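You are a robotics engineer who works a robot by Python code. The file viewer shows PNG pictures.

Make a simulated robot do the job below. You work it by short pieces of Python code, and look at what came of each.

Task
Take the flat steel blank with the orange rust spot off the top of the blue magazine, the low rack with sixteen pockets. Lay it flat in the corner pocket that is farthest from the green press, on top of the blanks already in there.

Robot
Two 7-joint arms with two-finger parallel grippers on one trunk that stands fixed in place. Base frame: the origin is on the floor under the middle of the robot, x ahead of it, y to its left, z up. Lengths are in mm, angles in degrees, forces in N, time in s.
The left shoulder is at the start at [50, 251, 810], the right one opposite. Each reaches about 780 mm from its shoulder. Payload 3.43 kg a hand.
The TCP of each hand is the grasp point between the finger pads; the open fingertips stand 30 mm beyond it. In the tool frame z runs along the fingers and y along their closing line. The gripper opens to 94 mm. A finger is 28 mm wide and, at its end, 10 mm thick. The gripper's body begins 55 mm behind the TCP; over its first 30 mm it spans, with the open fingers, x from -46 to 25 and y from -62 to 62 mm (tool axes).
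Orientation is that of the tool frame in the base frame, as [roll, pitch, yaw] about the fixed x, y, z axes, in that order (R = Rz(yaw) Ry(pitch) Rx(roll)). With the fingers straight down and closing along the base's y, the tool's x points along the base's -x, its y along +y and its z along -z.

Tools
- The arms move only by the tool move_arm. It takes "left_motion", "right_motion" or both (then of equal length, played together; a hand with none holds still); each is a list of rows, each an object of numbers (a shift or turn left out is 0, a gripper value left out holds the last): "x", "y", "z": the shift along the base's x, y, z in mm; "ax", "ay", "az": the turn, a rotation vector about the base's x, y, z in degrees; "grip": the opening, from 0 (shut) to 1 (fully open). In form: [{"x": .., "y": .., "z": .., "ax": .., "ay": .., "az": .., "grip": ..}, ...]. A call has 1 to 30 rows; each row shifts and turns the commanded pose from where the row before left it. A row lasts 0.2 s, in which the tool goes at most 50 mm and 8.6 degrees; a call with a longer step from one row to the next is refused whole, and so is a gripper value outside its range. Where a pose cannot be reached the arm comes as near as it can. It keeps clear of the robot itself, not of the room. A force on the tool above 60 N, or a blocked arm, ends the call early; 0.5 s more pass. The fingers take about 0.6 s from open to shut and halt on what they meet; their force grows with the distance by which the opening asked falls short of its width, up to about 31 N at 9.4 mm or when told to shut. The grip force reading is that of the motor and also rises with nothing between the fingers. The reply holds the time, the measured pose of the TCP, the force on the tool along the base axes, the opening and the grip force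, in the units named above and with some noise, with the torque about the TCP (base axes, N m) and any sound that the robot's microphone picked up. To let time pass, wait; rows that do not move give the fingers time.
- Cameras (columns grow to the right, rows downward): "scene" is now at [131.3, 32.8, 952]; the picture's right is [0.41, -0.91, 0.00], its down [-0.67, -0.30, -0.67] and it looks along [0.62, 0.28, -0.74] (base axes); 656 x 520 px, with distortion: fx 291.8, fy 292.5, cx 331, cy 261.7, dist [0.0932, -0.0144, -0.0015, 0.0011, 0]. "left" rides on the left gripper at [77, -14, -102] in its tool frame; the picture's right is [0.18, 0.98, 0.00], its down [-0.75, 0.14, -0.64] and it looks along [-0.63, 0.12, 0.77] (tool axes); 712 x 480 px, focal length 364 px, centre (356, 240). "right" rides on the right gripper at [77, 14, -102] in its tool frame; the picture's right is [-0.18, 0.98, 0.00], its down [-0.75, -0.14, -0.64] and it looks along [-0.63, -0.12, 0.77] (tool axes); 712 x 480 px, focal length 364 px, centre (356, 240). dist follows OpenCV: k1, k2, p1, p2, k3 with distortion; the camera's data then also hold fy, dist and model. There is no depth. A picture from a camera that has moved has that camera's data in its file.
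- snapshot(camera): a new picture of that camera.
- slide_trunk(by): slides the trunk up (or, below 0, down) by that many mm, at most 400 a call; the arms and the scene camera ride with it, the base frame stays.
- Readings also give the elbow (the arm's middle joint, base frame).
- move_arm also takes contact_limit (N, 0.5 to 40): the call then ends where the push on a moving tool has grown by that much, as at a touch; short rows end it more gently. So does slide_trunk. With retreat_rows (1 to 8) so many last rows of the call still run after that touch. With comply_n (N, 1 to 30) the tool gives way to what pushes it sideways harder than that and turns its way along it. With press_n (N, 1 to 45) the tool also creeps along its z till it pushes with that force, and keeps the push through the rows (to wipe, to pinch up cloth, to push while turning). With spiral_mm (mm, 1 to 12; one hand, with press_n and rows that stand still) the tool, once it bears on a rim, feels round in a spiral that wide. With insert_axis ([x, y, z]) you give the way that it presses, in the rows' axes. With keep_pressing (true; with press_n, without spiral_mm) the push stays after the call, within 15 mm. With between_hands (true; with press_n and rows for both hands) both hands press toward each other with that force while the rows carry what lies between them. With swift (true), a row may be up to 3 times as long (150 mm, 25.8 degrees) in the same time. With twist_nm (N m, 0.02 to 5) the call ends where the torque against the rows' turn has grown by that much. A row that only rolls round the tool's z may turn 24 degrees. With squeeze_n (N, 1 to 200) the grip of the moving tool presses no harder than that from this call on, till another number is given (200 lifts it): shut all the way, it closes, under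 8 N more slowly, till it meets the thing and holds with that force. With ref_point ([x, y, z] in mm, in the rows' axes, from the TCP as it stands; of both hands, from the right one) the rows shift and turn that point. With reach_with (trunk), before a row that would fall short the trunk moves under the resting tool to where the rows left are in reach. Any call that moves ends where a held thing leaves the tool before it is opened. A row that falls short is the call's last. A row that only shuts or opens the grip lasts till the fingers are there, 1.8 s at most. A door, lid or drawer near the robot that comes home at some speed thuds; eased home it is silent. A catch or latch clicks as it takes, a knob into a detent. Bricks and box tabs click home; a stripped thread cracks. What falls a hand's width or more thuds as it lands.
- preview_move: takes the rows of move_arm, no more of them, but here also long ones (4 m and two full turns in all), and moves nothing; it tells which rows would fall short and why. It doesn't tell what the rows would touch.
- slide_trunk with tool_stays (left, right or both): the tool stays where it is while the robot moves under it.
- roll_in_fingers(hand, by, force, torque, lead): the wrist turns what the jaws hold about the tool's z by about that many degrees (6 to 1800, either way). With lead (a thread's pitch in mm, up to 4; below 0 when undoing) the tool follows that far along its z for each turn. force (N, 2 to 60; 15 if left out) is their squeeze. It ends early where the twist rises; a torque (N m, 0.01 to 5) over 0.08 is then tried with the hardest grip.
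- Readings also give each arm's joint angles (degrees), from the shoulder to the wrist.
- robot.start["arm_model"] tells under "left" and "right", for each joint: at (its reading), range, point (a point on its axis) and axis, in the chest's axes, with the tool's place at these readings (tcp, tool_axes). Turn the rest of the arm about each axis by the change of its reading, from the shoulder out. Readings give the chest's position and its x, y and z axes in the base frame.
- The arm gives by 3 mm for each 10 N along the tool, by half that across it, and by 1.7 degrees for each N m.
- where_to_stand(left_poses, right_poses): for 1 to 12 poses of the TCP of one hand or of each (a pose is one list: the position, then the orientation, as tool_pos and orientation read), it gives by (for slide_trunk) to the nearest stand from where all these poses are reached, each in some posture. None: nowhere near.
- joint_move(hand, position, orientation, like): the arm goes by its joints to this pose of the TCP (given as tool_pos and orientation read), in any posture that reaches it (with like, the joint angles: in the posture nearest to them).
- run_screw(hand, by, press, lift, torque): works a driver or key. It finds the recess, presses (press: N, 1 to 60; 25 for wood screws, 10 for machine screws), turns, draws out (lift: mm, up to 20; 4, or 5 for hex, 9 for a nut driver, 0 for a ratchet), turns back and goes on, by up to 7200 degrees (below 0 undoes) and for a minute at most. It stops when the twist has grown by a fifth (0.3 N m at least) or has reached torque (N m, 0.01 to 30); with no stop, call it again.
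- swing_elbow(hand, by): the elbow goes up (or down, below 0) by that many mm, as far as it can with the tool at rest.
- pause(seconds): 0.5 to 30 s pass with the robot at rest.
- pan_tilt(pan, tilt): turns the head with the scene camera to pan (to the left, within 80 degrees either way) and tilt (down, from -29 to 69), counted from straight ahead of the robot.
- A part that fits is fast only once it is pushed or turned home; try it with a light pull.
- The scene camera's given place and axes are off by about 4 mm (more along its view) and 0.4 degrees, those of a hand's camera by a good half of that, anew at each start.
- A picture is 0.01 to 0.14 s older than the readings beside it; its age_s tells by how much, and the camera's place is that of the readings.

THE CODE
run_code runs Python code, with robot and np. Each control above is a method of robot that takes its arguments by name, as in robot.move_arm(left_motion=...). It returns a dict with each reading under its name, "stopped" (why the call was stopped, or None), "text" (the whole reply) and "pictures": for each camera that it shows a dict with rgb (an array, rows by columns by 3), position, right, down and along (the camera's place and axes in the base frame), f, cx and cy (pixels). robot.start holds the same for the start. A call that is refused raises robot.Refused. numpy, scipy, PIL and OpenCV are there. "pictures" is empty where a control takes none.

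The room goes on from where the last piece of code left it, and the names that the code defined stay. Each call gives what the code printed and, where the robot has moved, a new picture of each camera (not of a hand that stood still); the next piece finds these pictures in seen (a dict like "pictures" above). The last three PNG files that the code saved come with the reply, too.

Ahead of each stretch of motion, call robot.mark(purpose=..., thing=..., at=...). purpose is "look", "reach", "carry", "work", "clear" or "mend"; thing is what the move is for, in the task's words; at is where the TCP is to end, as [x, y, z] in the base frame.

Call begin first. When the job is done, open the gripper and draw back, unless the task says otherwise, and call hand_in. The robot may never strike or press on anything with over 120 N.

Request:
begin()

```text
The code runs in /workdir/runs/start0.
t: 0.0
left_tool_pos: [284.8, 364.8, 690.9]
left_orientation: [180.0, -0.1, 179.9]
left_contact_force: [-0.8, 0.7, -0.8]
left_moment: [-0.03, 0.01, -0.01]
left_opening: 94.1
left_grip_force: 0.1
left_joint angles: [1.3, 91.2, 15.0, 133.0, 102.2, -100.9, 44.2]
left_elbow: [67.9, 550.5, 819.6]
right_tool_pos: [462.8, 43.7, 620.3]
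right_orientation: [-180.0, 0.0, -179.9]
right_contact_force: [0.3, -0.3, 0.1]
right_moment: [0.03, -0.01, -0.02]
right_opening: 93.9
right_grip_force: 0.1
right_joint angles: [97.3, -2.7, -100.7, 68.1, -79.0, 82.7, -110.6]
right_elbow: [343.3, -218.8, 843.9]
trunk travel left (down, up): [-25.0, 407.0]
chest position: [-0.8, 0.2, 809.9]
chest axes: [[1.0, 0.0, 0.0], [0.0, 1.0, 0.0], [0.0, 0.0, 1.0]]
head pan, tilt: [24.2, 47.6]
at 0 s; pictures: scene, right, left
```

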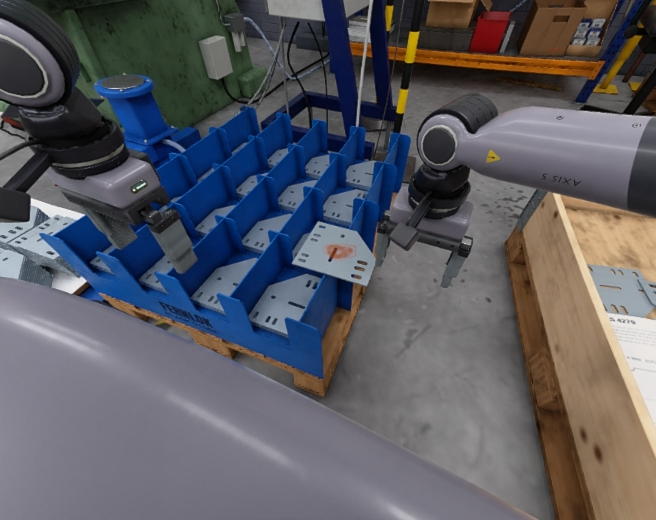

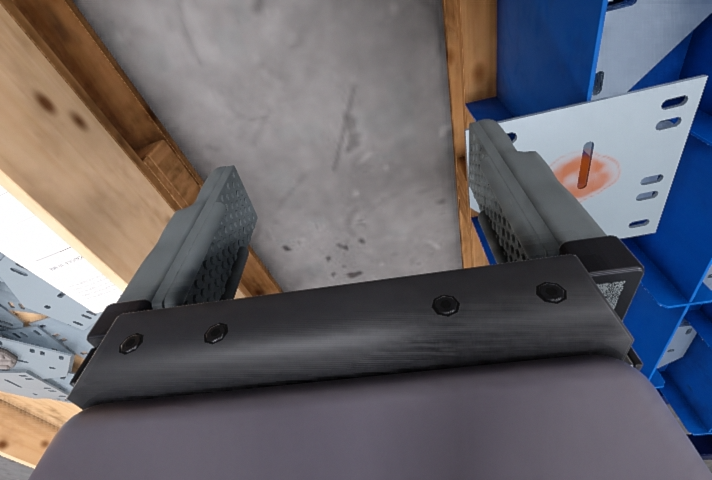

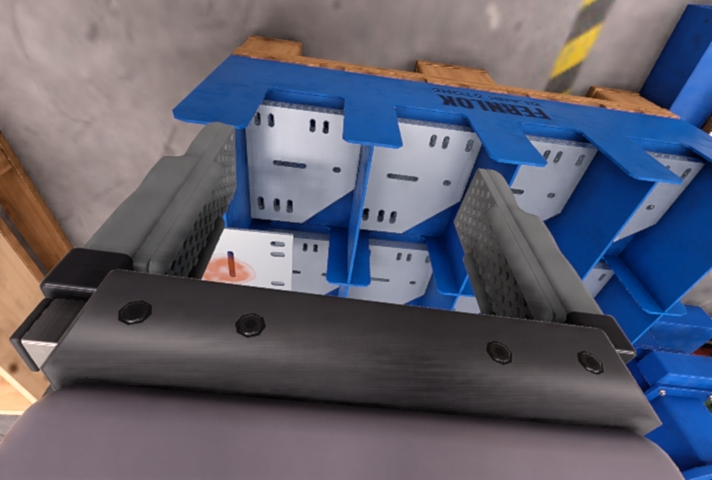

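```python
import numpy as np, cv2
from PIL import Image
S=robot.start
print(S.keys())
for k,p in S['pictures'].items():
    print(k,{a:(b if a!='rgb' else b.shape) for a,b in p.items()})
    Image.fromarray(p['rgb']).save(f'start_{k}_raw.png')
print(S['arm_model'])
P0=S['pictures']
def crop(p,box,s,name,grid=True):
    im=p['rgb'] if isinstance(p,dict) else p
    x0,y0,x1,y1=box
    c=cv2.resize(np.ascontiguousarray(im[y0:y1,x0:x1]),None,fx=s,fy=s,interpolation=cv2.INTER_CUBIC)
    if grid:
        st=10 if s>=6 else 20 if s>=3 else 50
        for x in range((x0//st+1)*st,x1,st):
            X=int((x-x0+0.5)*s)
            cv2.line(c,(X,0),(X,8),(255,255,0),1); cv2.putText(c,str(x),(X-12,20),0,0.38,(255,255,0),1)
        for y in range((y0//st+1)*st,y1,st):
            Y=int((y-y0+0.5)*s)
            cv2.line(c,(0,Y),(8,Y),(255,255,0),1); cv2.putText(c,str(y),(10,Y+4),0,0.38,(255,255,0),1)
    Image.fromarray(c).save(name)
crop(P0['scene'],(0,0,656,520),2,'a.png')
crop(P0['scene'],(230,170,420,400),5,'b.png')
crop(P0['right'],(440,0,712,320),4,'c.png')
```

```text
dict_keys(['stopped', 'text', 't', 'left_tool_pos', 'left_orientation', 'left_contact_force', 'left_moment', 'left_opening', 'left_grip_force', 'left_joint angles', 'left_elbow', 'right_tool_pos', 'right_orientation', 'right_contact_force', 'right_moment', 'right_opening', 'right_grip_force', 'right_joint angles', 'right_elbow', 'trunk travel left (down, up)', 'chest position', 'chest axes', 'head pan, tilt', 'pictures', 'arm_model'])
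scene {'position': array([131.3,  32.8, 952. ]), 'right': array([ 0.41  , -0.9121,  0.    ]), 'down': array([-0.6735, -0.3028, -0.6744]), 'along': array([ 0.6151,  0.2765, -0.7384]), 'f': 291.8, 'cx': 331.0, 'cy': 261.7, 'fy': 292.5, 'dist': array([ 0.0932, -0.0144, -0.0015,  0.0011,  0.    ]), 'model': 'radial', 'age_s': 0.016, 'rgb': (520, 656, 3)}
right {'position': array([385.4,  57.8, 721.5]), 'right': array([1.852e-01, 9.827e-01, 6.000e-04]), 'down': array([ 0.7535, -0.1425,  0.6419]), 'along': array([ 0.6309, -0.1184, -0.7669]), 'f': 364.4, 'cx': 356.0, 'cy': 240.0, 'age_s': 0.042, 'rgb': (480, 712, 3)}
left {'position': array([207.5, 351.2, 791.5]), 'right': array([-1.825e-01,  9.832e-01,  2.000e-04]), 'down': array([0.7534, 0.1397, 0.6426]), 'along': array([ 0.6318,  0.1174, -0.7662]), 'f': 364.4, 'cx': 356.0, 'cy': 240.0, 'age_s': 0.026, 'rgb': (480, 712, 3)}
{'left': {'at': [1.3, 91.24, 14.95, 132.96, 102.2, -100.95, 44.19], 'range': [[-66.0, 170.0], [-23.0, 147.0], [-147.0, 147.0], [2.0, 144.0], [-164.0, 164.0], [-115.0, 115.0], [-172.0, 172.0]], 'point': [[50.0, 186.7, 0.0], [50.0, 251.1, 0.0], [50.0, 340.4, 1.9], [69.1, 548.6, 12.1], [146.9, 499.9, 33.7], [284.6, 365.7, 70.9], [284.5, 365.7, 15.9]], 'axis': [[0.0, -1.0, 0.0], [0.9997, 0.0, 0.0227], [0.0005, -0.9998, -0.0217], [0.2798, 0.021, -0.9598], [-0.7029, 0.6855, -0.19], [-0.6983, -0.7158, 0.001], [0.0006, 0.0007, 1.0]], 'slides': [False, False, False, False, False, False, False], 'tcp': [284.4, 365.6, -119.1], 'tool_axes': [[-1.0, 0.0018, 0.0006], [0.0018, 1.0, -0.0007], [-0.0006, -0.0007, -1.0]]}, 'right': {'at': [97.29, -2.66, -100.66, 68.11, -79.03, 82.66, -110.59], 'range': [[-66.0, 170.0], [-23.0, 147.0], [-147.0, 147.0], [2.0, 144.0], [-164.0, 164.0], [-115.0, 115.0], [-172.0, 172.0]], 'point':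 [[50.0, -186.7, 0.0], [50.0, -251.1, 0.0], [138.5, -247.0, 11.3], [344.4, -217.7, 34.0], [395.2, -138.6, 25.9], [463.6, 43.2, 0.8], [463.5, 43.1, -54.2]], 'axis': [[0.0, -1.0, 0.0], [0.127, 0.0, -0.9919], [0.9908, 0.0464, 0.1268], [-0.1333, 0.1848, 0.9737], [0.3493, 0.9282, -0.1284], [-0.9359, 0.3523, 0.0005], [-0.0007, -0.0004, -1.0]], 'slides': [False, False, False, False, False, False, False], 'tcp': [463.5, 43.1, -189.2], 'tool_axes': [[-1.0, 0.0006, 0.0007], [0.0006, 1.0, -0.0004], [-0.0007, -0.0004, -1.0]]}}
at 0 s; pictures: a.png, b.png, c.png
```

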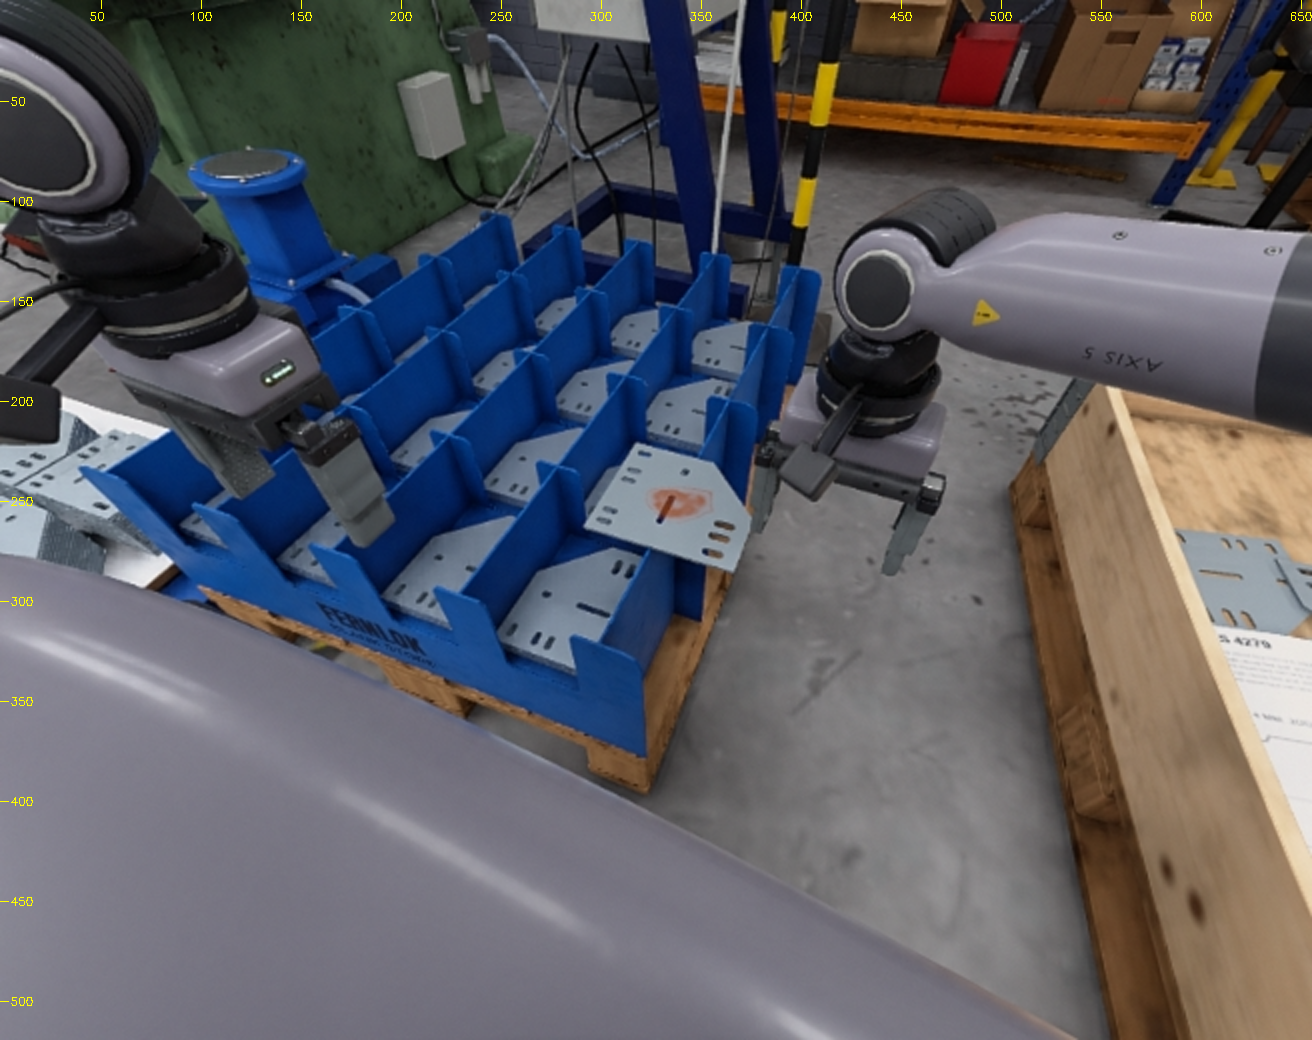

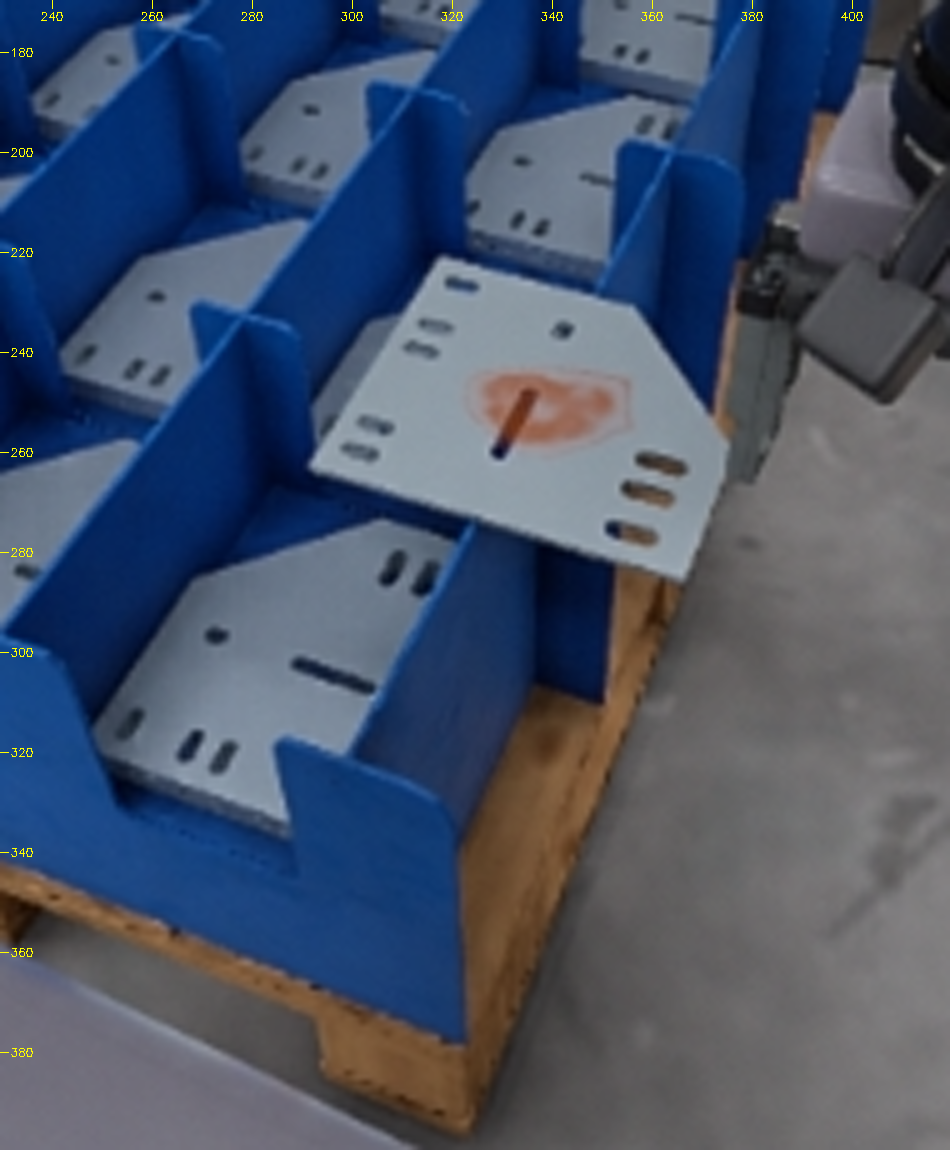

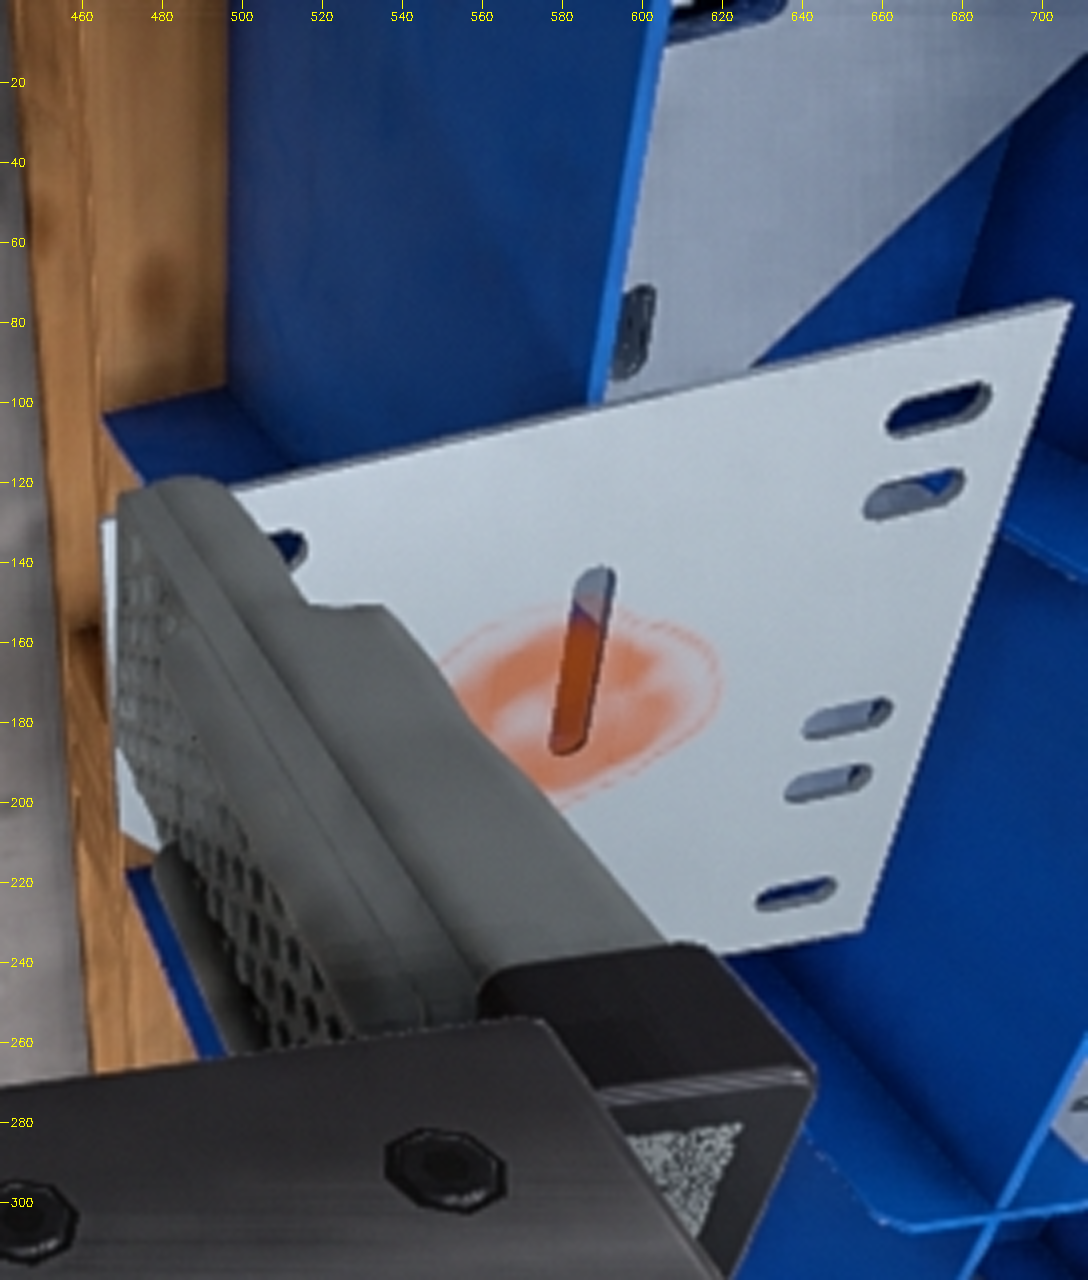

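```python
def ray(p,uv):
    u,v=uv
    if 'dist' in p:
        K=np.array([[p['f'],0,p['cx']],[0,p.get('fy',p['f']),p['cy']],[0,0,1]])
        x,y=cv2.undistortPointsIter(np.array([[[u,v]]],float),K,np.array(p['dist']),None,None,(3,50,1e-9))[0,0]
    else:
        x,y=(u-p['cx'])/p['f'],(v-p['cy'])/p['f']
    d=x*np.array(p['right'])+y*np.array(p['down'])+np.array(p['along'])
    return np.array(p['position'],float),d/np.linalg.norm(d)
def proj(p,X):
    X=np.atleast_2d(np.array(X,float))-p['position']
    c=np.stack([X@p['right'],X@p['down'],X@p['along']],1)
    x,y=c[:,0]/c[:,2],c[:,1]/c[:,2]
    if 'dist' in p:
        k1,k2,p1,p2,k3=p['dist'];r2=x*x+y*y;g=1+k1*r2+k2*r2**2+k3*r2**3
        x,y=x*g+2*p1*x*y+p2*(r2+2*x*x), y*g+p1*(r2+2*y*y)+2*p2*x*y
    return np.stack([x*p['f']+p['cx'],y*p.get('fy',p['f'])+p['cy']],1)
def tri(*obs):
    A=np.zeros((3,3));b=np.zeros(3);rs=[]
    for p,uv in obs:
        o,d=ray(p,uv);M=np.eye(3)-np.outer(d,d);A+=M;b+=M@o;rs.append((o,M))
    X=np.linalg.solve(A,b)
    return X,[round(float(np.linalg.norm(M@(X-o))),1) for o,M in rs]
def onz(p,uv,z):
    o,d=ray(p,uv);return o+d*(z-o[2])/d[2]
np.set_printoptions(precision=1,suppress=True)
s,r,l=P0['scene'],P0['right'],P0['left']
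for n,a,b in [('A',(291.5,262.8),(707.5,76)),('E',(317.5,221),(655,232)),('B',(366.5,285),(464.5,129.5)),('C',(375.5,257),(469.5,207))]:
    print(n,tri((s,a),(r,b)))
crop(l,(160,20,440,310),4,'a.png')
crop(l,(400,0,712,380),3,'b.png')
crop(s,(30,90,430,400),3,'c.png')
```

```text
A (array([519.1, 309.7, 430. ]), [4.6, 4.6])
E (array([679.5, 320.5, 430.9]), [6.4, 6.4])
B (array([510.6, 119. , 459.7]), [1.9, 1.9])
C (array([549.6, 115.1, 506.6]), [5.1, 5.1])
at 0 s; pictures: a.png, b.png, c.png
```

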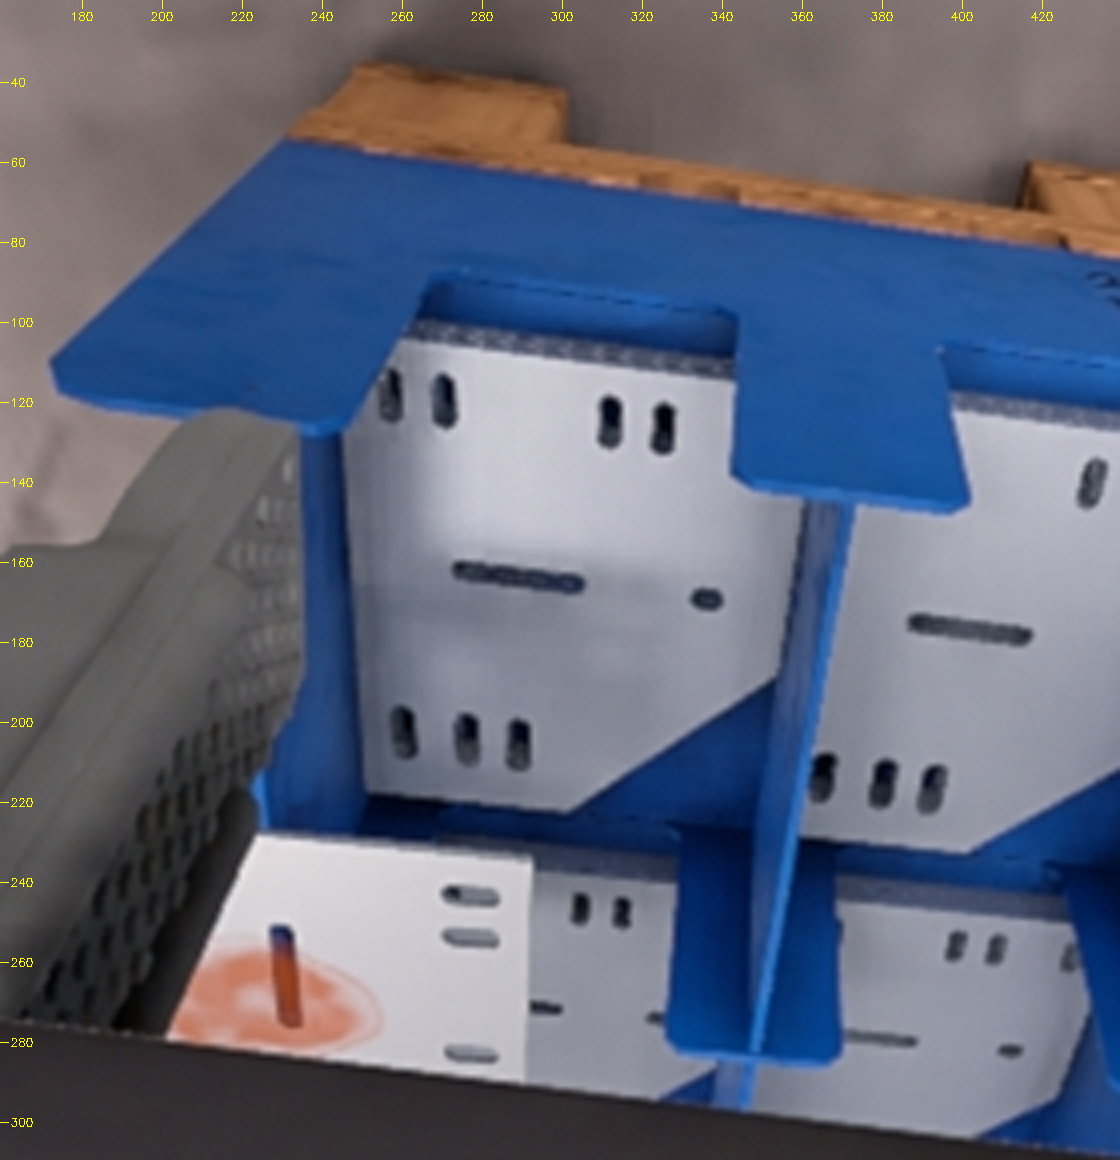

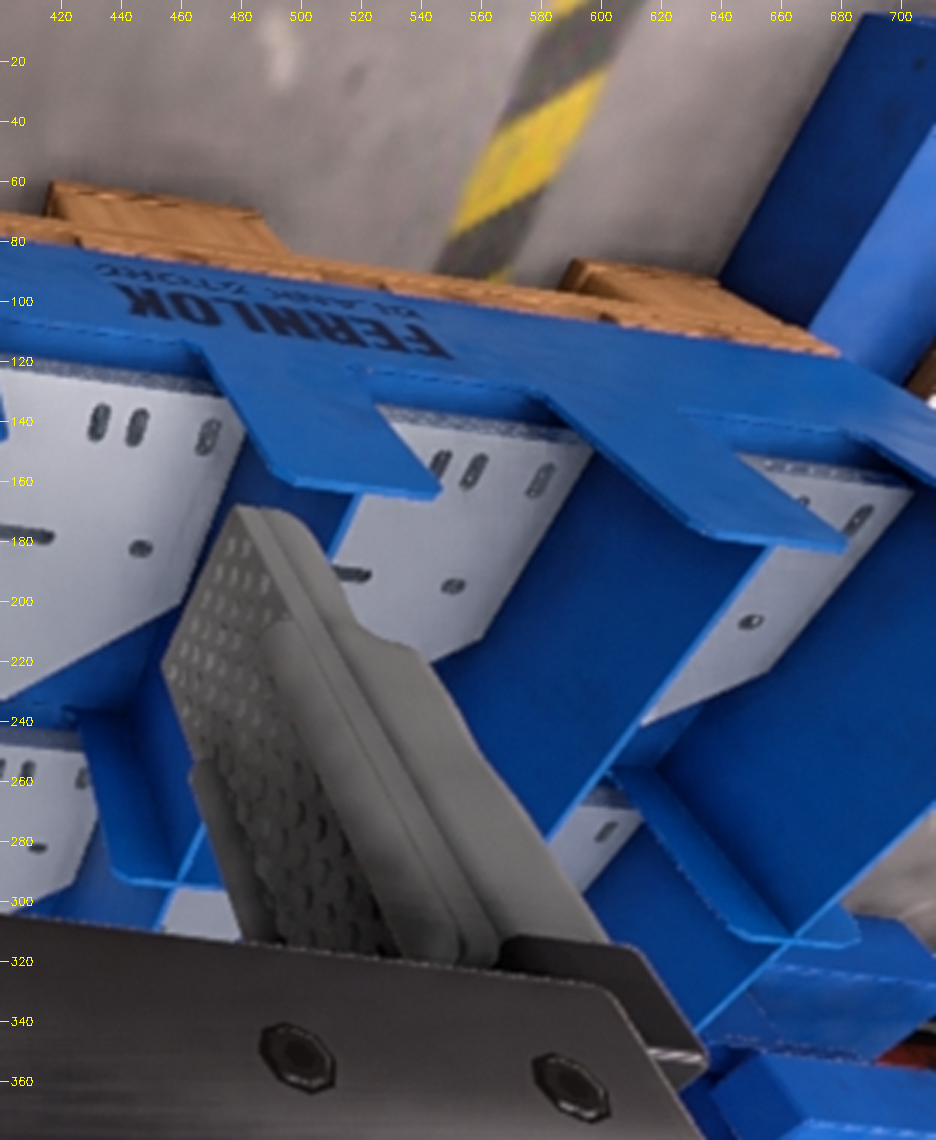

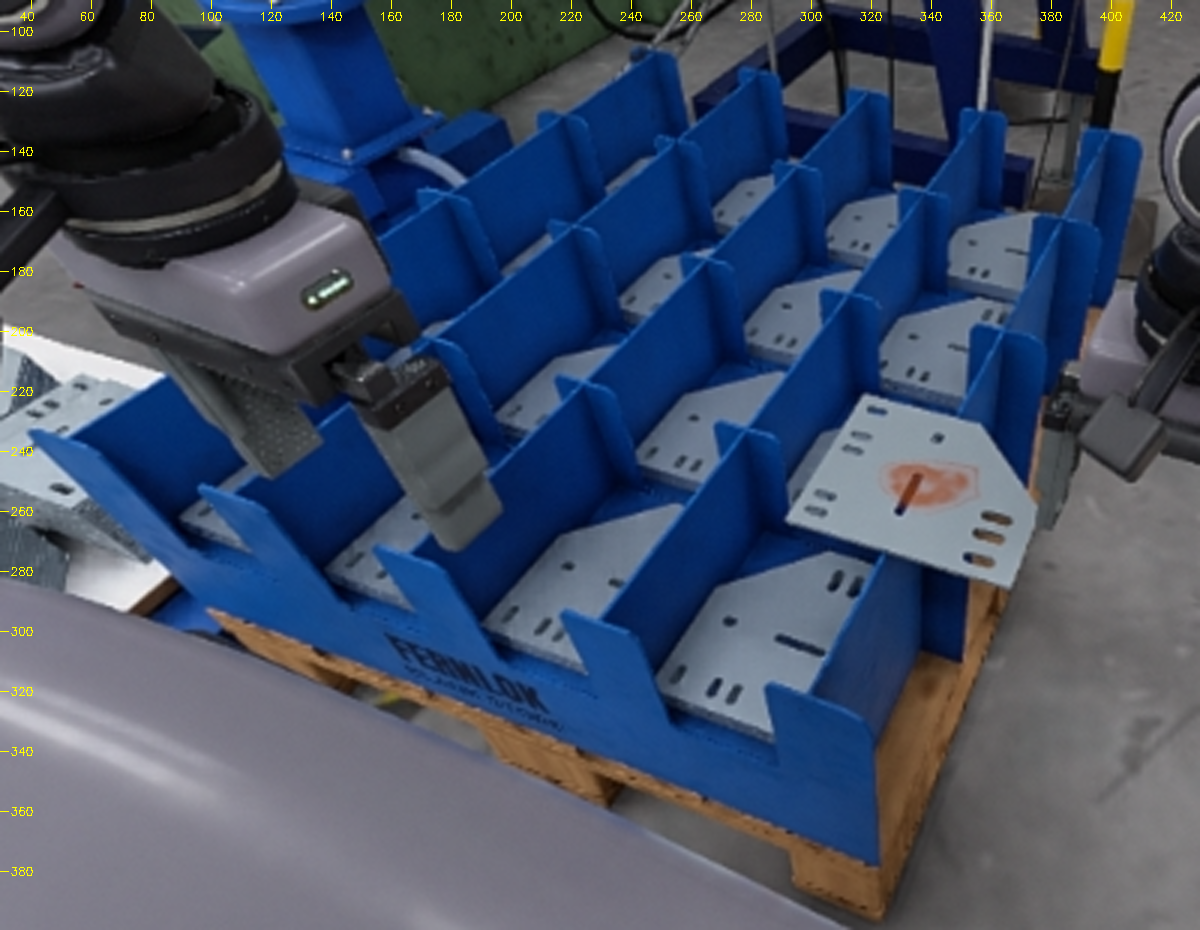

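```python
F={'A':dict(s=(291.5,262.8),r=(707.5,76),l=(292.5,233.5)),
's1':dict(s=(301.7,260.2),r=(674,102),l=(277.3,243.3)),
's2':dict(s=(304.7,254.7),r=(668,123),l=(277.3,253.7)),
's3':dict(s=(313.8,239.3),r=(651.5,179),l=(277.3,283)),
'ln':dict(s=(329,261.3),r=(589,141),l=(229.8,251)),
'lf':dict(s=(335.7,247.3),r=(581,188),l=(232.5,276.3))}
C=dict(s=s,r=r,l=l)
for n,f in F.items():
    print(n,tri(*[(C[k],v) for k,v in f.items()]), tri((r,f['r']),(l,f['l'])),tri((s,f['s']),(l,f['l'])))
crop(s,(220,220,380,350),8,'a.png')
crop(l,(215,80,385,300),6,'b.png')
crop(r,(560,0,712,140),7,'c.png')
```

```text
A (array([528.2, 322.1, 412.2]), [7.3, 4.5, 3.1]) (array([525.7, 323.2, 409.2]), [1.1, 1.1]) (array([534.7, 323.6, 407.5]), [4.8, 4.8])
s1 (array([546.3, 302.8, 413.3]), [6.6, 5.4, 2.0]) (array([543.9, 303.7, 410.8]), [2.4, 2.4]) (array([553.4, 304.2, 408.9]), [3.6, 3.6])
s2 (array([565. , 304. , 414.1]), [6.9, 5.7, 1.9]) (array([562.5, 304.7, 411.5]), [2.4, 2.4]) (array([572. , 305.4, 410.3]), [3.8, 3.8])
s3 (array([622.8, 307.2, 415.6]), [7.5, 6.5, 1.6]) (array([619.7, 307.7, 413.4]), [2.8, 2.8]) (array([631.1, 308.5, 412. ]), [4.0, 4.0])
ln (array([569.8, 238.9, 414.9]), [6.4, 6.0, 1.8]) (array([567.3, 239.8, 412.9]), [3.1, 3.1]) (array([577.5, 239.4, 410.7]), [3.0, 3.0])
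lf (array([620.1, 241.9, 415.6]), [6.8, 6.0, 1.3]) (array([617.6, 242.3, 413.4]), [2.7, 2.7]) (array([626.4, 242.4, 413.6]), [3.6, 3.6])
at 0 s; pictures: a.png, b.png, c.png
```

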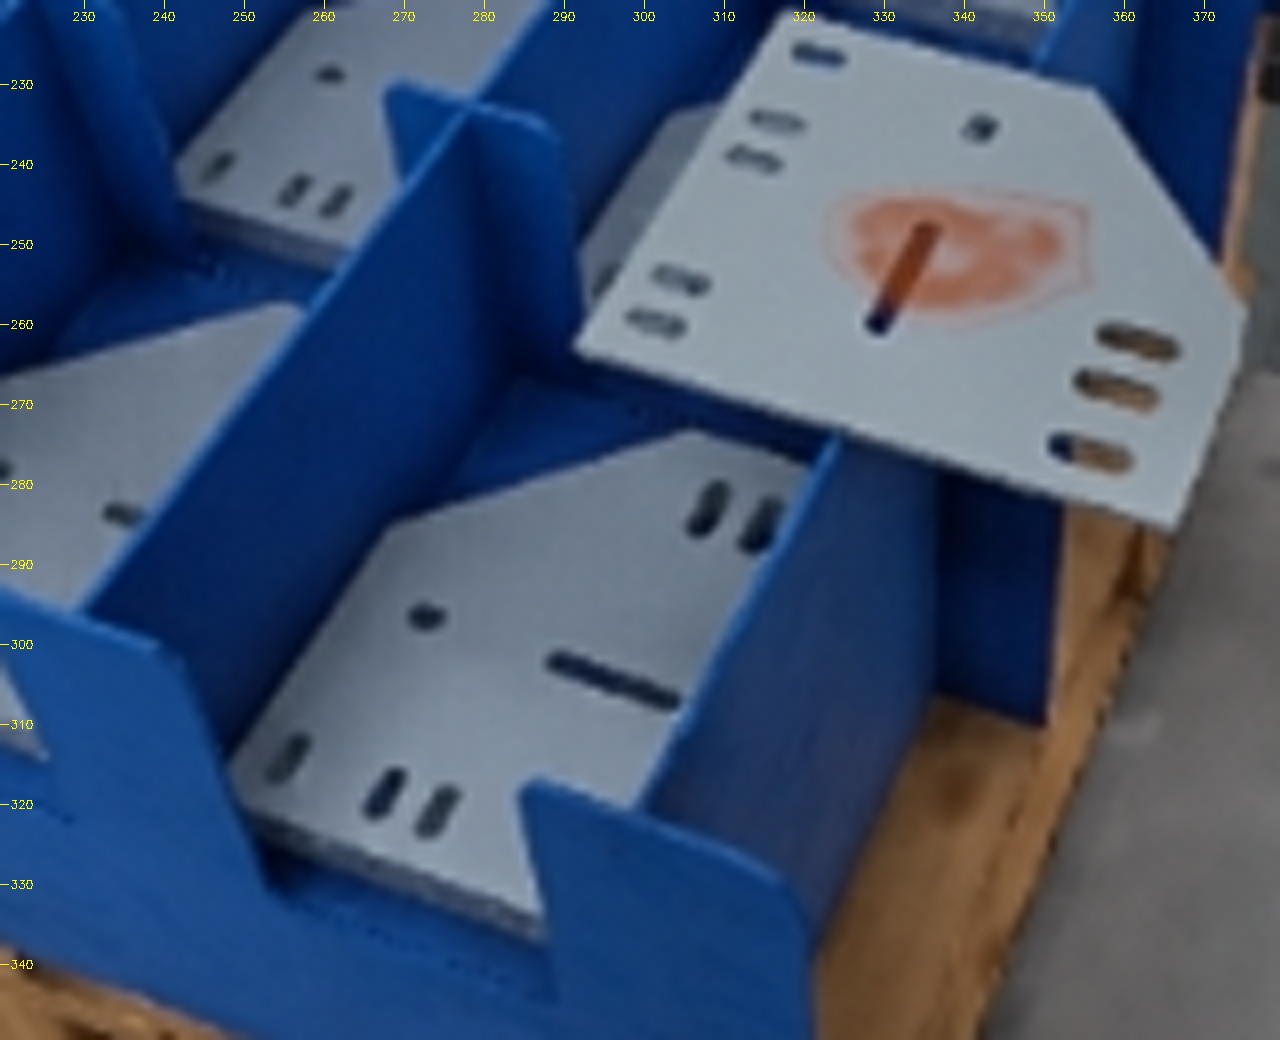

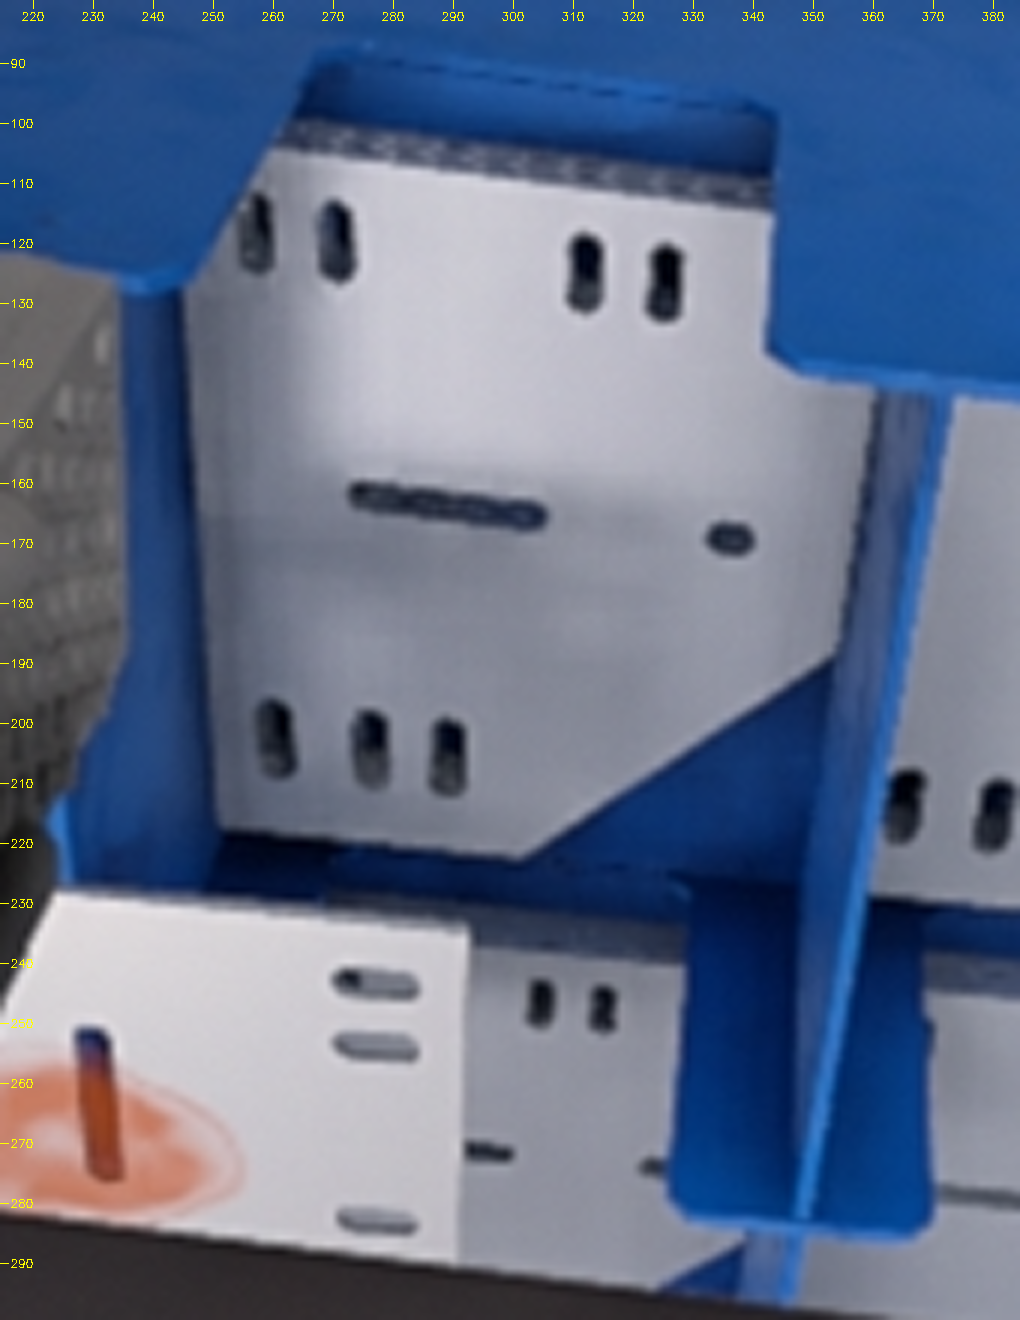

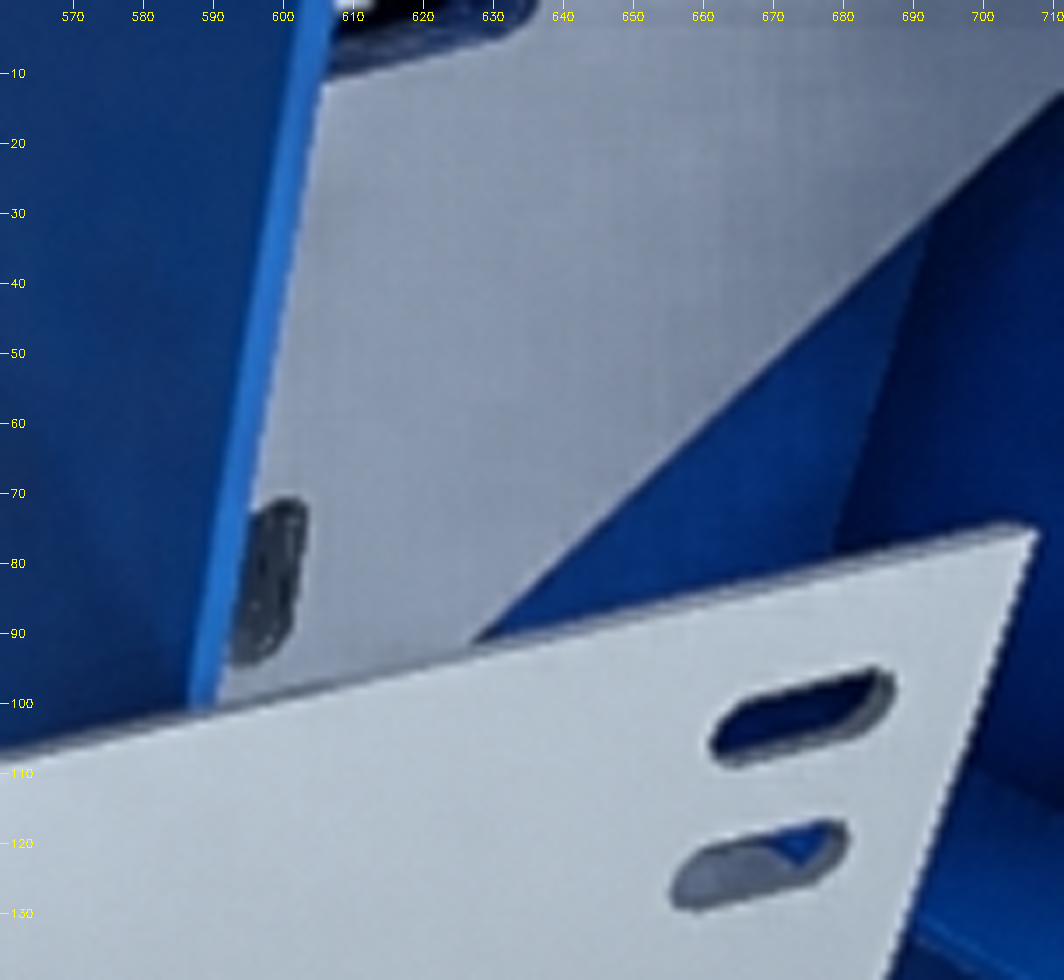

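```python
from scipy.optimize import least_squares
from scipy.spatial.transform import Rotation as Rot
F.update({
'E':dict(s=(317.3,220.8),r=(655,232)),
'B':dict(s=(366.3,285),r=(464.5,129.5)),
'C':dict(s=(375.5,257.5),r=(469.5,207)),
's4':dict(s=(316.5,234.6),r=(646.3,195.3)),
's5':dict(s=(321.8,226.2),r=(638.3,222.8)),
'p_hole':dict(s=(272.7,296.5),l=(336.2,169.2)),
'p_s4':dict(s=(267.6,318.6),l=(325.3,126.6)),
'p_s3':dict(s=(274.2,320.8),l=(312,124.8)),
'p_t3':dict(s=(308,283),l=(289.2,205.6)),
'p_C':dict(s=(306,273),l=(301.3,222.6)),
'p_D':dict(s=(268,285),l=(354,188)),
'p_lend':dict(s=(287.6,301.8),l=(305.8,165.8)),
'x_cross':dict(s=(278.2,232.6),l=(348.3,283.2)),
'f_T1':dict(s=(230,296.5),l=(371.8,144.0)),
'q_hole':dict(s=(219,278.3),l=(446.6,182.3)),
})
def adj(p,v):
    q=dict(p);R=Rot.from_rotvec(np.radians(v[3:])).as_matrix()
    q['position']=p['position']+v[:3]
    for k in('right','down','along'):q[k]=R@p[k]
    return q
names=list(F)
X0=np.array([tri(*[(C[k],v) for k,v in F[n].items()])[0] for n in names])
top=['A','s1','s2','s3','ln','lf','E','B','C','s4','s5'];stk=[n for n in names if n.startswith('p_')]
def res(v):
    cams={k:adj(C[k],v[6*i:6*i+6]) for i,k in enumerate('srl')}
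    X=v[20:].reshape(-1,3);out=[]
    for n,x in zip(names,X):
        for k,uv in F[n].items(): out+=list((proj(cams[k],x)[0]-uv)/0.5)
        if n in top: out.append((x[2]-v[18])/0.5)
        if n in stk: out.append((x[2]-v[19])/0.5)
    for i,sg in enumerate([1,0.6,0.6]):
        out+=list(v[6*i:6*i+3]/(3*sg))+list(v[6*i+3:6*i+6]/(0.35*sg))
    return np.array(out)
sol=least_squares(res,np.r_[np.zeros(18),412,280,X0.ravel()])
v=sol.x;np.set_printoptions(precision=2,suppress=True)
print(v[:18].reshape(3,6),v[18:20],sol.cost,len(sol.fun)-len(v))
CA={k:adj(C[k],v[6*i:6*i+6]) for i,k in enumerate('srl')}
X=dict(zip(names,v[20:].reshape(-1,3)))
for n in names:print(n,X[n])
zt,zs=v[18:20]
print('D',onz(CA['s'],(356.5,230.7),zt))
print('pocket B',onz(CA['l'],(251,217.7),zs),'pocket E',onz(CA['s'],(247.5,316),zs),'front edge',onz(CA['l'],(260,104.3),zs),onz(CA['l'],(343,115),zs), 'right edge',onz(CA['l'],(245.5,130),zs),'left edge',onz(CA['l'],(360,146),zs))
zw=X['x_cross'][2]
for n,k,uv in [('tabR inner','s',(284.3,317.5)),('TR','s',(300,320.5)),('tabL inner','s',(242.5,301)),('crossL tab end','s',(289,236)),('wallR at blank','s',(324.3,273.5)),('tabL inner l','l',(342,139)),('tabR inner l','l',(246,127)),('crossL l','l',(326,280)),('outer','l',(172,112))]:
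    print(n,onz(CA[k],uv,zw))
```

```text
[[-4.42 -1.33  0.02  0.08  0.63  0.19]
 [ 0.5   0.94  1.59 -0.02 -0.11  0.06]
 [ 1.09 -0.46 -1.6   0.15  0.25 -0.09]] [411.26 291.96] 24.073696353610554 49
A [525.05 323.3  410.7 ]
s1 [543.18 304.28 411.02]
s2 [562.02 305.57 411.23]
s3 [620.09 309.2  411.68]
ln [567.27 240.82 411.34]
lf [618.09 243.57 411.52]
E [692.8 335.3 411.3]
B [534.93 129.41 411.24]
C [621.8  135.27 411.28]
s4 [639.79 310.85 411.27]
s5 [675.95 313.44 411.31]
p_hole [482.56 372.2  291.96]
p_s4 [418.63 347.18 291.96]
p_s3 [419.55 328.39 291.95]
p_t3 [563.   305.8  291.94]
p_C [594.22 328.42 291.94]
p_D [510.64 405.02 291.97]
p_lend [484.81 326.04 291.98]
x_cross [610.41 414.15 404.46]
f_T1 [382.75 402.36 403.24]
q_hole [475.43 547.08 290.1 ]
D [699.13 217.67 411.26]
pocket B [599.2  244.06 291.96] pocket E [404.14 398.75 291.96] front edge [403.56 256.09 291.96] [397.85 369.11 291.96] right edge [443.98 236.42 291.96] left edge [438.74 400.86 291.96]
tabR inner [385.46 262.22 404.46]
TR [392.71 227.98 404.46]
tabL inner [384.34 369.   404.46]
crossL tab end [611.23 380.54 404.46]
wallR at blank [530.83 236.   404.46]
tabL inner l [382.11 368.16 404.46]
tabR inner l [387.23 262.81 404.46]
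crossL l [609.38 379.72 404.46]
outer [384.55 185.67 404.46]
at 0 s; pictures: none, as the robot has not moved
```

```python
yaw0=np.radians(3.3)
U=np.array([np.cos(yaw0),np.sin(yaw0),0]);W=np.array([-np.sin(yaw0),np.cos(yaw0),0]);Z=np.array([0,0,1.])
def uw(X): X=np.array(X);return np.stack([X@U,X@W,X[...,2]],-1)
def xyz(u,w,z): return u*U+w*W+z*Z
def onplane(p,uv,n,c):
    o,d=ray(p,uv);return o+d*(c-o@n)/(d@n)
for uv in [(265,85),(240,100),(190,130),(40,190)]: print('press foot',onz(CA['s'],uv,0))
for n in X: print(n,uw(X[n]))
print('slot bottom',[uw(onplane(CA['l'],uv,U,404)) for uv in [(268,88),(342,97)]],[uw(onplane(CA['s'],uv,U,404)) for uv in [(253,331),(289,344.5)]])
print('front wall bottom',uw(onplane(CA['s'],(323,378),U,404)),uw(onplane(CA['l'],(231,55),U,404)))
def Rtool(th,pitch=0,flip=1,roll=0):
    t=np.radians(th);p=np.radians(pitch)
    z=np.array([np.cos(t)*np.cos(p),np.sin(t)*np.cos(p),-np.sin(p)])
    left=np.array([-np.sin(t),np.cos(t),0]);x=-left*flip
    R=np.stack([x,np.cross(z,x),z],1)
    return Rot.from_rotvec(z*np.radians(roll)).as_matrix()@R
def rpy(R): return list(Rot.from_matrix(R).as_euler('xyz',degrees=True))
def fromrpy(o): return Rot.from_euler('xyz',o,degrees=True).as_matrix()
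B0=uw(X['B'])
for hand in('left','right'):
  for nm,(a,b,th) in dict(edgeBC=(70,25,93),edge65=(55,20,65),corner45=(25,25,45),corner35=(25,25,35)).items():
    for flip in(1,-1):
        pose=list(xyz(B0[0]+a,B0[1]+b,409))+rpy(Rtool(th,0,flip))
        try:
            o=robot.where_to_stand(**{hand+'_poses':[pose]});print(hand,nm,flip,o.get('text') if isinstance(o,dict) else o)
        except Exception as e: print(hand,nm,flip,e)
  for flip in(1,-1):
    pose=list(xyz(440,304,308))+rpy(Rtool(3.3,5,flip))
    try:
        o=robot.where_to_stand(**{hand+'_poses':[pose]});print(hand,'place',flip,o.get('text') if isinstance(o,dict) else o)
    except Exception as e: print(hand,'place',flip,e)
```

```text
press foot [2576.82 1794.4     0.  ]
press foot [2206.7  1797.61   -0.  ]
press foot [1617.7  1792.84    0.  ]
press foot [ 736.04 1970.11    0.  ]
A [542.79 292.54 410.7 ]
s1 [559.79 272.51 411.02]
s2 [578.67 272.71 411.23]
s3 [636.86 272.99 411.68]
ln [580.19 207.77 411.34]
lf [631.09 207.59 411.52]
E [710.96 294.86 411.3 ]
B [541.49  98.4  411.24]
C [628.56  99.25 411.28]
s4 [656.62 273.5  411.27]
s5 [692.87 274.01 411.31]
p_hole [503.19 343.8  291.96]
p_s4 [437.92 322.51 291.96]
p_s3 [437.75 303.69 291.95]
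p_t3 [579.67 272.88 291.94]
p_C [612.13 293.67 291.94]
p_D [533.1  374.95 291.97]
p_lend [502.77 297.59 291.98]
x_cross [633.23 378.33 404.46]
f_T1 [405.27 379.66 403.24]
q_hole [506.13 518.8  290.1 ]
slot bottom [array([404.  , 238.54, 264.16]), array([404.  , 342.  , 262.88])] [array([404.  , 350.3 , 267.97]), array([404.  , 247.4 , 266.03])]
front wall bottom [404.   159.21 131.16] [404.   152.91 126.23]
left edgeBC 1 by: None
left edgeBC -1 by: None
left edge65 1 by: None
left edge65 -1 by: None
left corner45 1 by: None
left corner45 -1 by: None
left corner35 1 by: None
left corner35 -1 by: None
left place 1 by: 0.0
left place -1 by: 0.0
right edgeBC 1 by: None
right edgeBC -1 by: None
right edge65 1 by: None
right edge65 -1 by: None
right corner45 1 by: None
right corner45 -1 by: None
right corner35 1 by: None
right corner35 -1 by: None
right place 1 by: None
right place -1 by: None
at 0 s; pictures: scene
```

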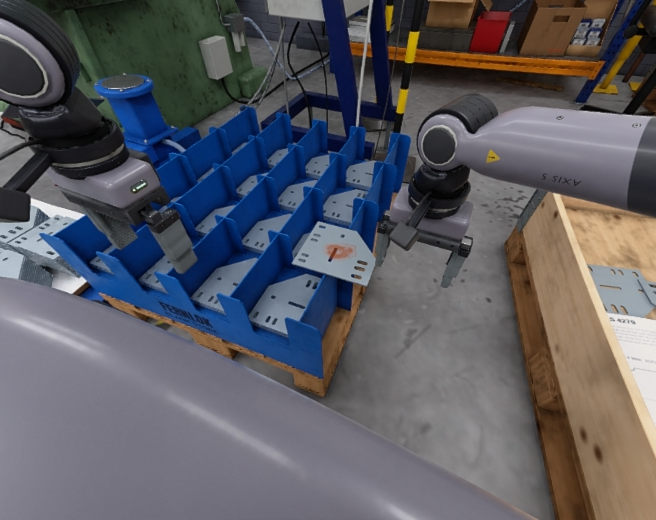

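```python
AM=S['arm_model'];chest0=np.array(S['chest position'])
def fk(hand,q,chest=None):
    m=AM[hand];chest=chest0 if chest is None else chest
    R=np.eye(3);t=np.zeros(3);pts=[]
    for i in range(7):
        p=np.array(m['point'][i]);a=np.array(m['axis'][i]);a=a/np.linalg.norm(a)
        pts.append(R@p+t+chest)
        Ri=Rot.from_rotvec(a*np.radians(q[i]-m['at'][i])).as_matrix()
        t=t+R@(p-Ri@p);R=R@Ri
    T=np.array(m['tool_axes']).T
    return R@np.array(m['tcp'])+t+chest,R@T,np.array(pts)
def ik(hand,p,R,q0,chest=None,reg=0.02):
    rg=np.array(AM[hand]['range'])
    def f(q):
        P,Q,_=fk(hand,q,chest)
        return np.r_[P-p,Rot.from_matrix(Q@R.T).as_rotvec()*300,reg*(q-q0)]
    so=least_squares(f,np.clip(q0,rg[:,0]+1e-3,rg[:,1]-1e-3),bounds=(rg[:,0],rg[:,1]))
    return so.x,np.linalg.norm(so.fun[:6])
def cur(hand,o): return np.array(o[hand+'_tool_pos']),fromrpy(o[hand+'_orientation'])
def row(p0,R0,p1,R1,grip=None):
    d=p1-p0;rv=np.degrees(Rot.from_matrix(R1@R0.T).as_rotvec())
    o=dict(x=float(d[0]),y=float(d[1]),z=float(d[2]),ax=float(rv[0]),ay=float(rv[1]),az=float(rv[2]))
    if grip is not None:o['grip']=float(grip)
    return o
pL,RL=cur('left',S)
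for th in (0,10,20,30,35,45):
  for flip in (1,-1):
    p=xyz(B0[0]+25,B0[1]+20,409);R=Rtool(th,0,flip)
    w=robot.where_to_stand(left_poses=[list(p)+rpy(R)])
    q,e=ik('left',p,R,np.array(AM['left']['at']))
    print(th,flip,w.get('text'),q.round(0),round(e,1))
for flip in (1,-1):
    o=robot.preview_move(left_motion=[row(pL,RL,xyz(B0[0]+25,B0[1]+20,409),Rtool(30,0,flip))]);print(o['text'])
```

```text
0 1 by: None [ 11.   2. -26.  62.  59.  29.  41.] 0.0
0 -1 by: 0.0 [-66. 147.  18. 118. -20. -62.  61.] 230.4
10 1 by: None [ 11.  -6. -20.  58.  60.  36.  34.] 0.0
10 -1 by: 0.0 [-66. 147.  21. 119. -10. -66.  58.] 243.0
20 1 by: None [  7. -11. -15.  75. -90. -35. 172.] 66.7
20 -1 by: 0.0 [-66. 147.  23. 120.  -1. -70.  56.] 257.1
30 1 by: None [ 10. -13. -18.  72. -90. -48. 172.] 76.5
30 -1 by: None [-66. 147.  26. 120.   8. -74.  54.] 272.5
35 1 by: None [ 11. -14. -19.  70. -90. -54. 172.] 81.9
35 -1 by: None [-66. 147.  27. 120.  13. -76.  54.] 280.5
45 1 by: None [ 15. -16. -20.  66. -90. -65. 172.] 94.2
45 -1 by: None [-66. 147.  30. 120.  21. -80.  54.] 296.9
left hand would fall short: row 1 (row 1: the arm would meet the robot's body; short by 122.0 mm and 38.0 degrees; no clear posture reaches the last pose from here; it does with the tool turned by [-8.0, 13.0, 0.0] degrees about the base axes; with reach_with the robot looks for a place from which the rows are in reach)
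left hand would fall short: row 1 (row 1: joint 1, 2 at its end (1 is at the shoulder); short by 255.0 mm and 59.0 degrees; another posture of the arm reaches the last pose; with reach_with the robot looks for a place from which the rows are in reach)
at 0 s; pictures: scene
```

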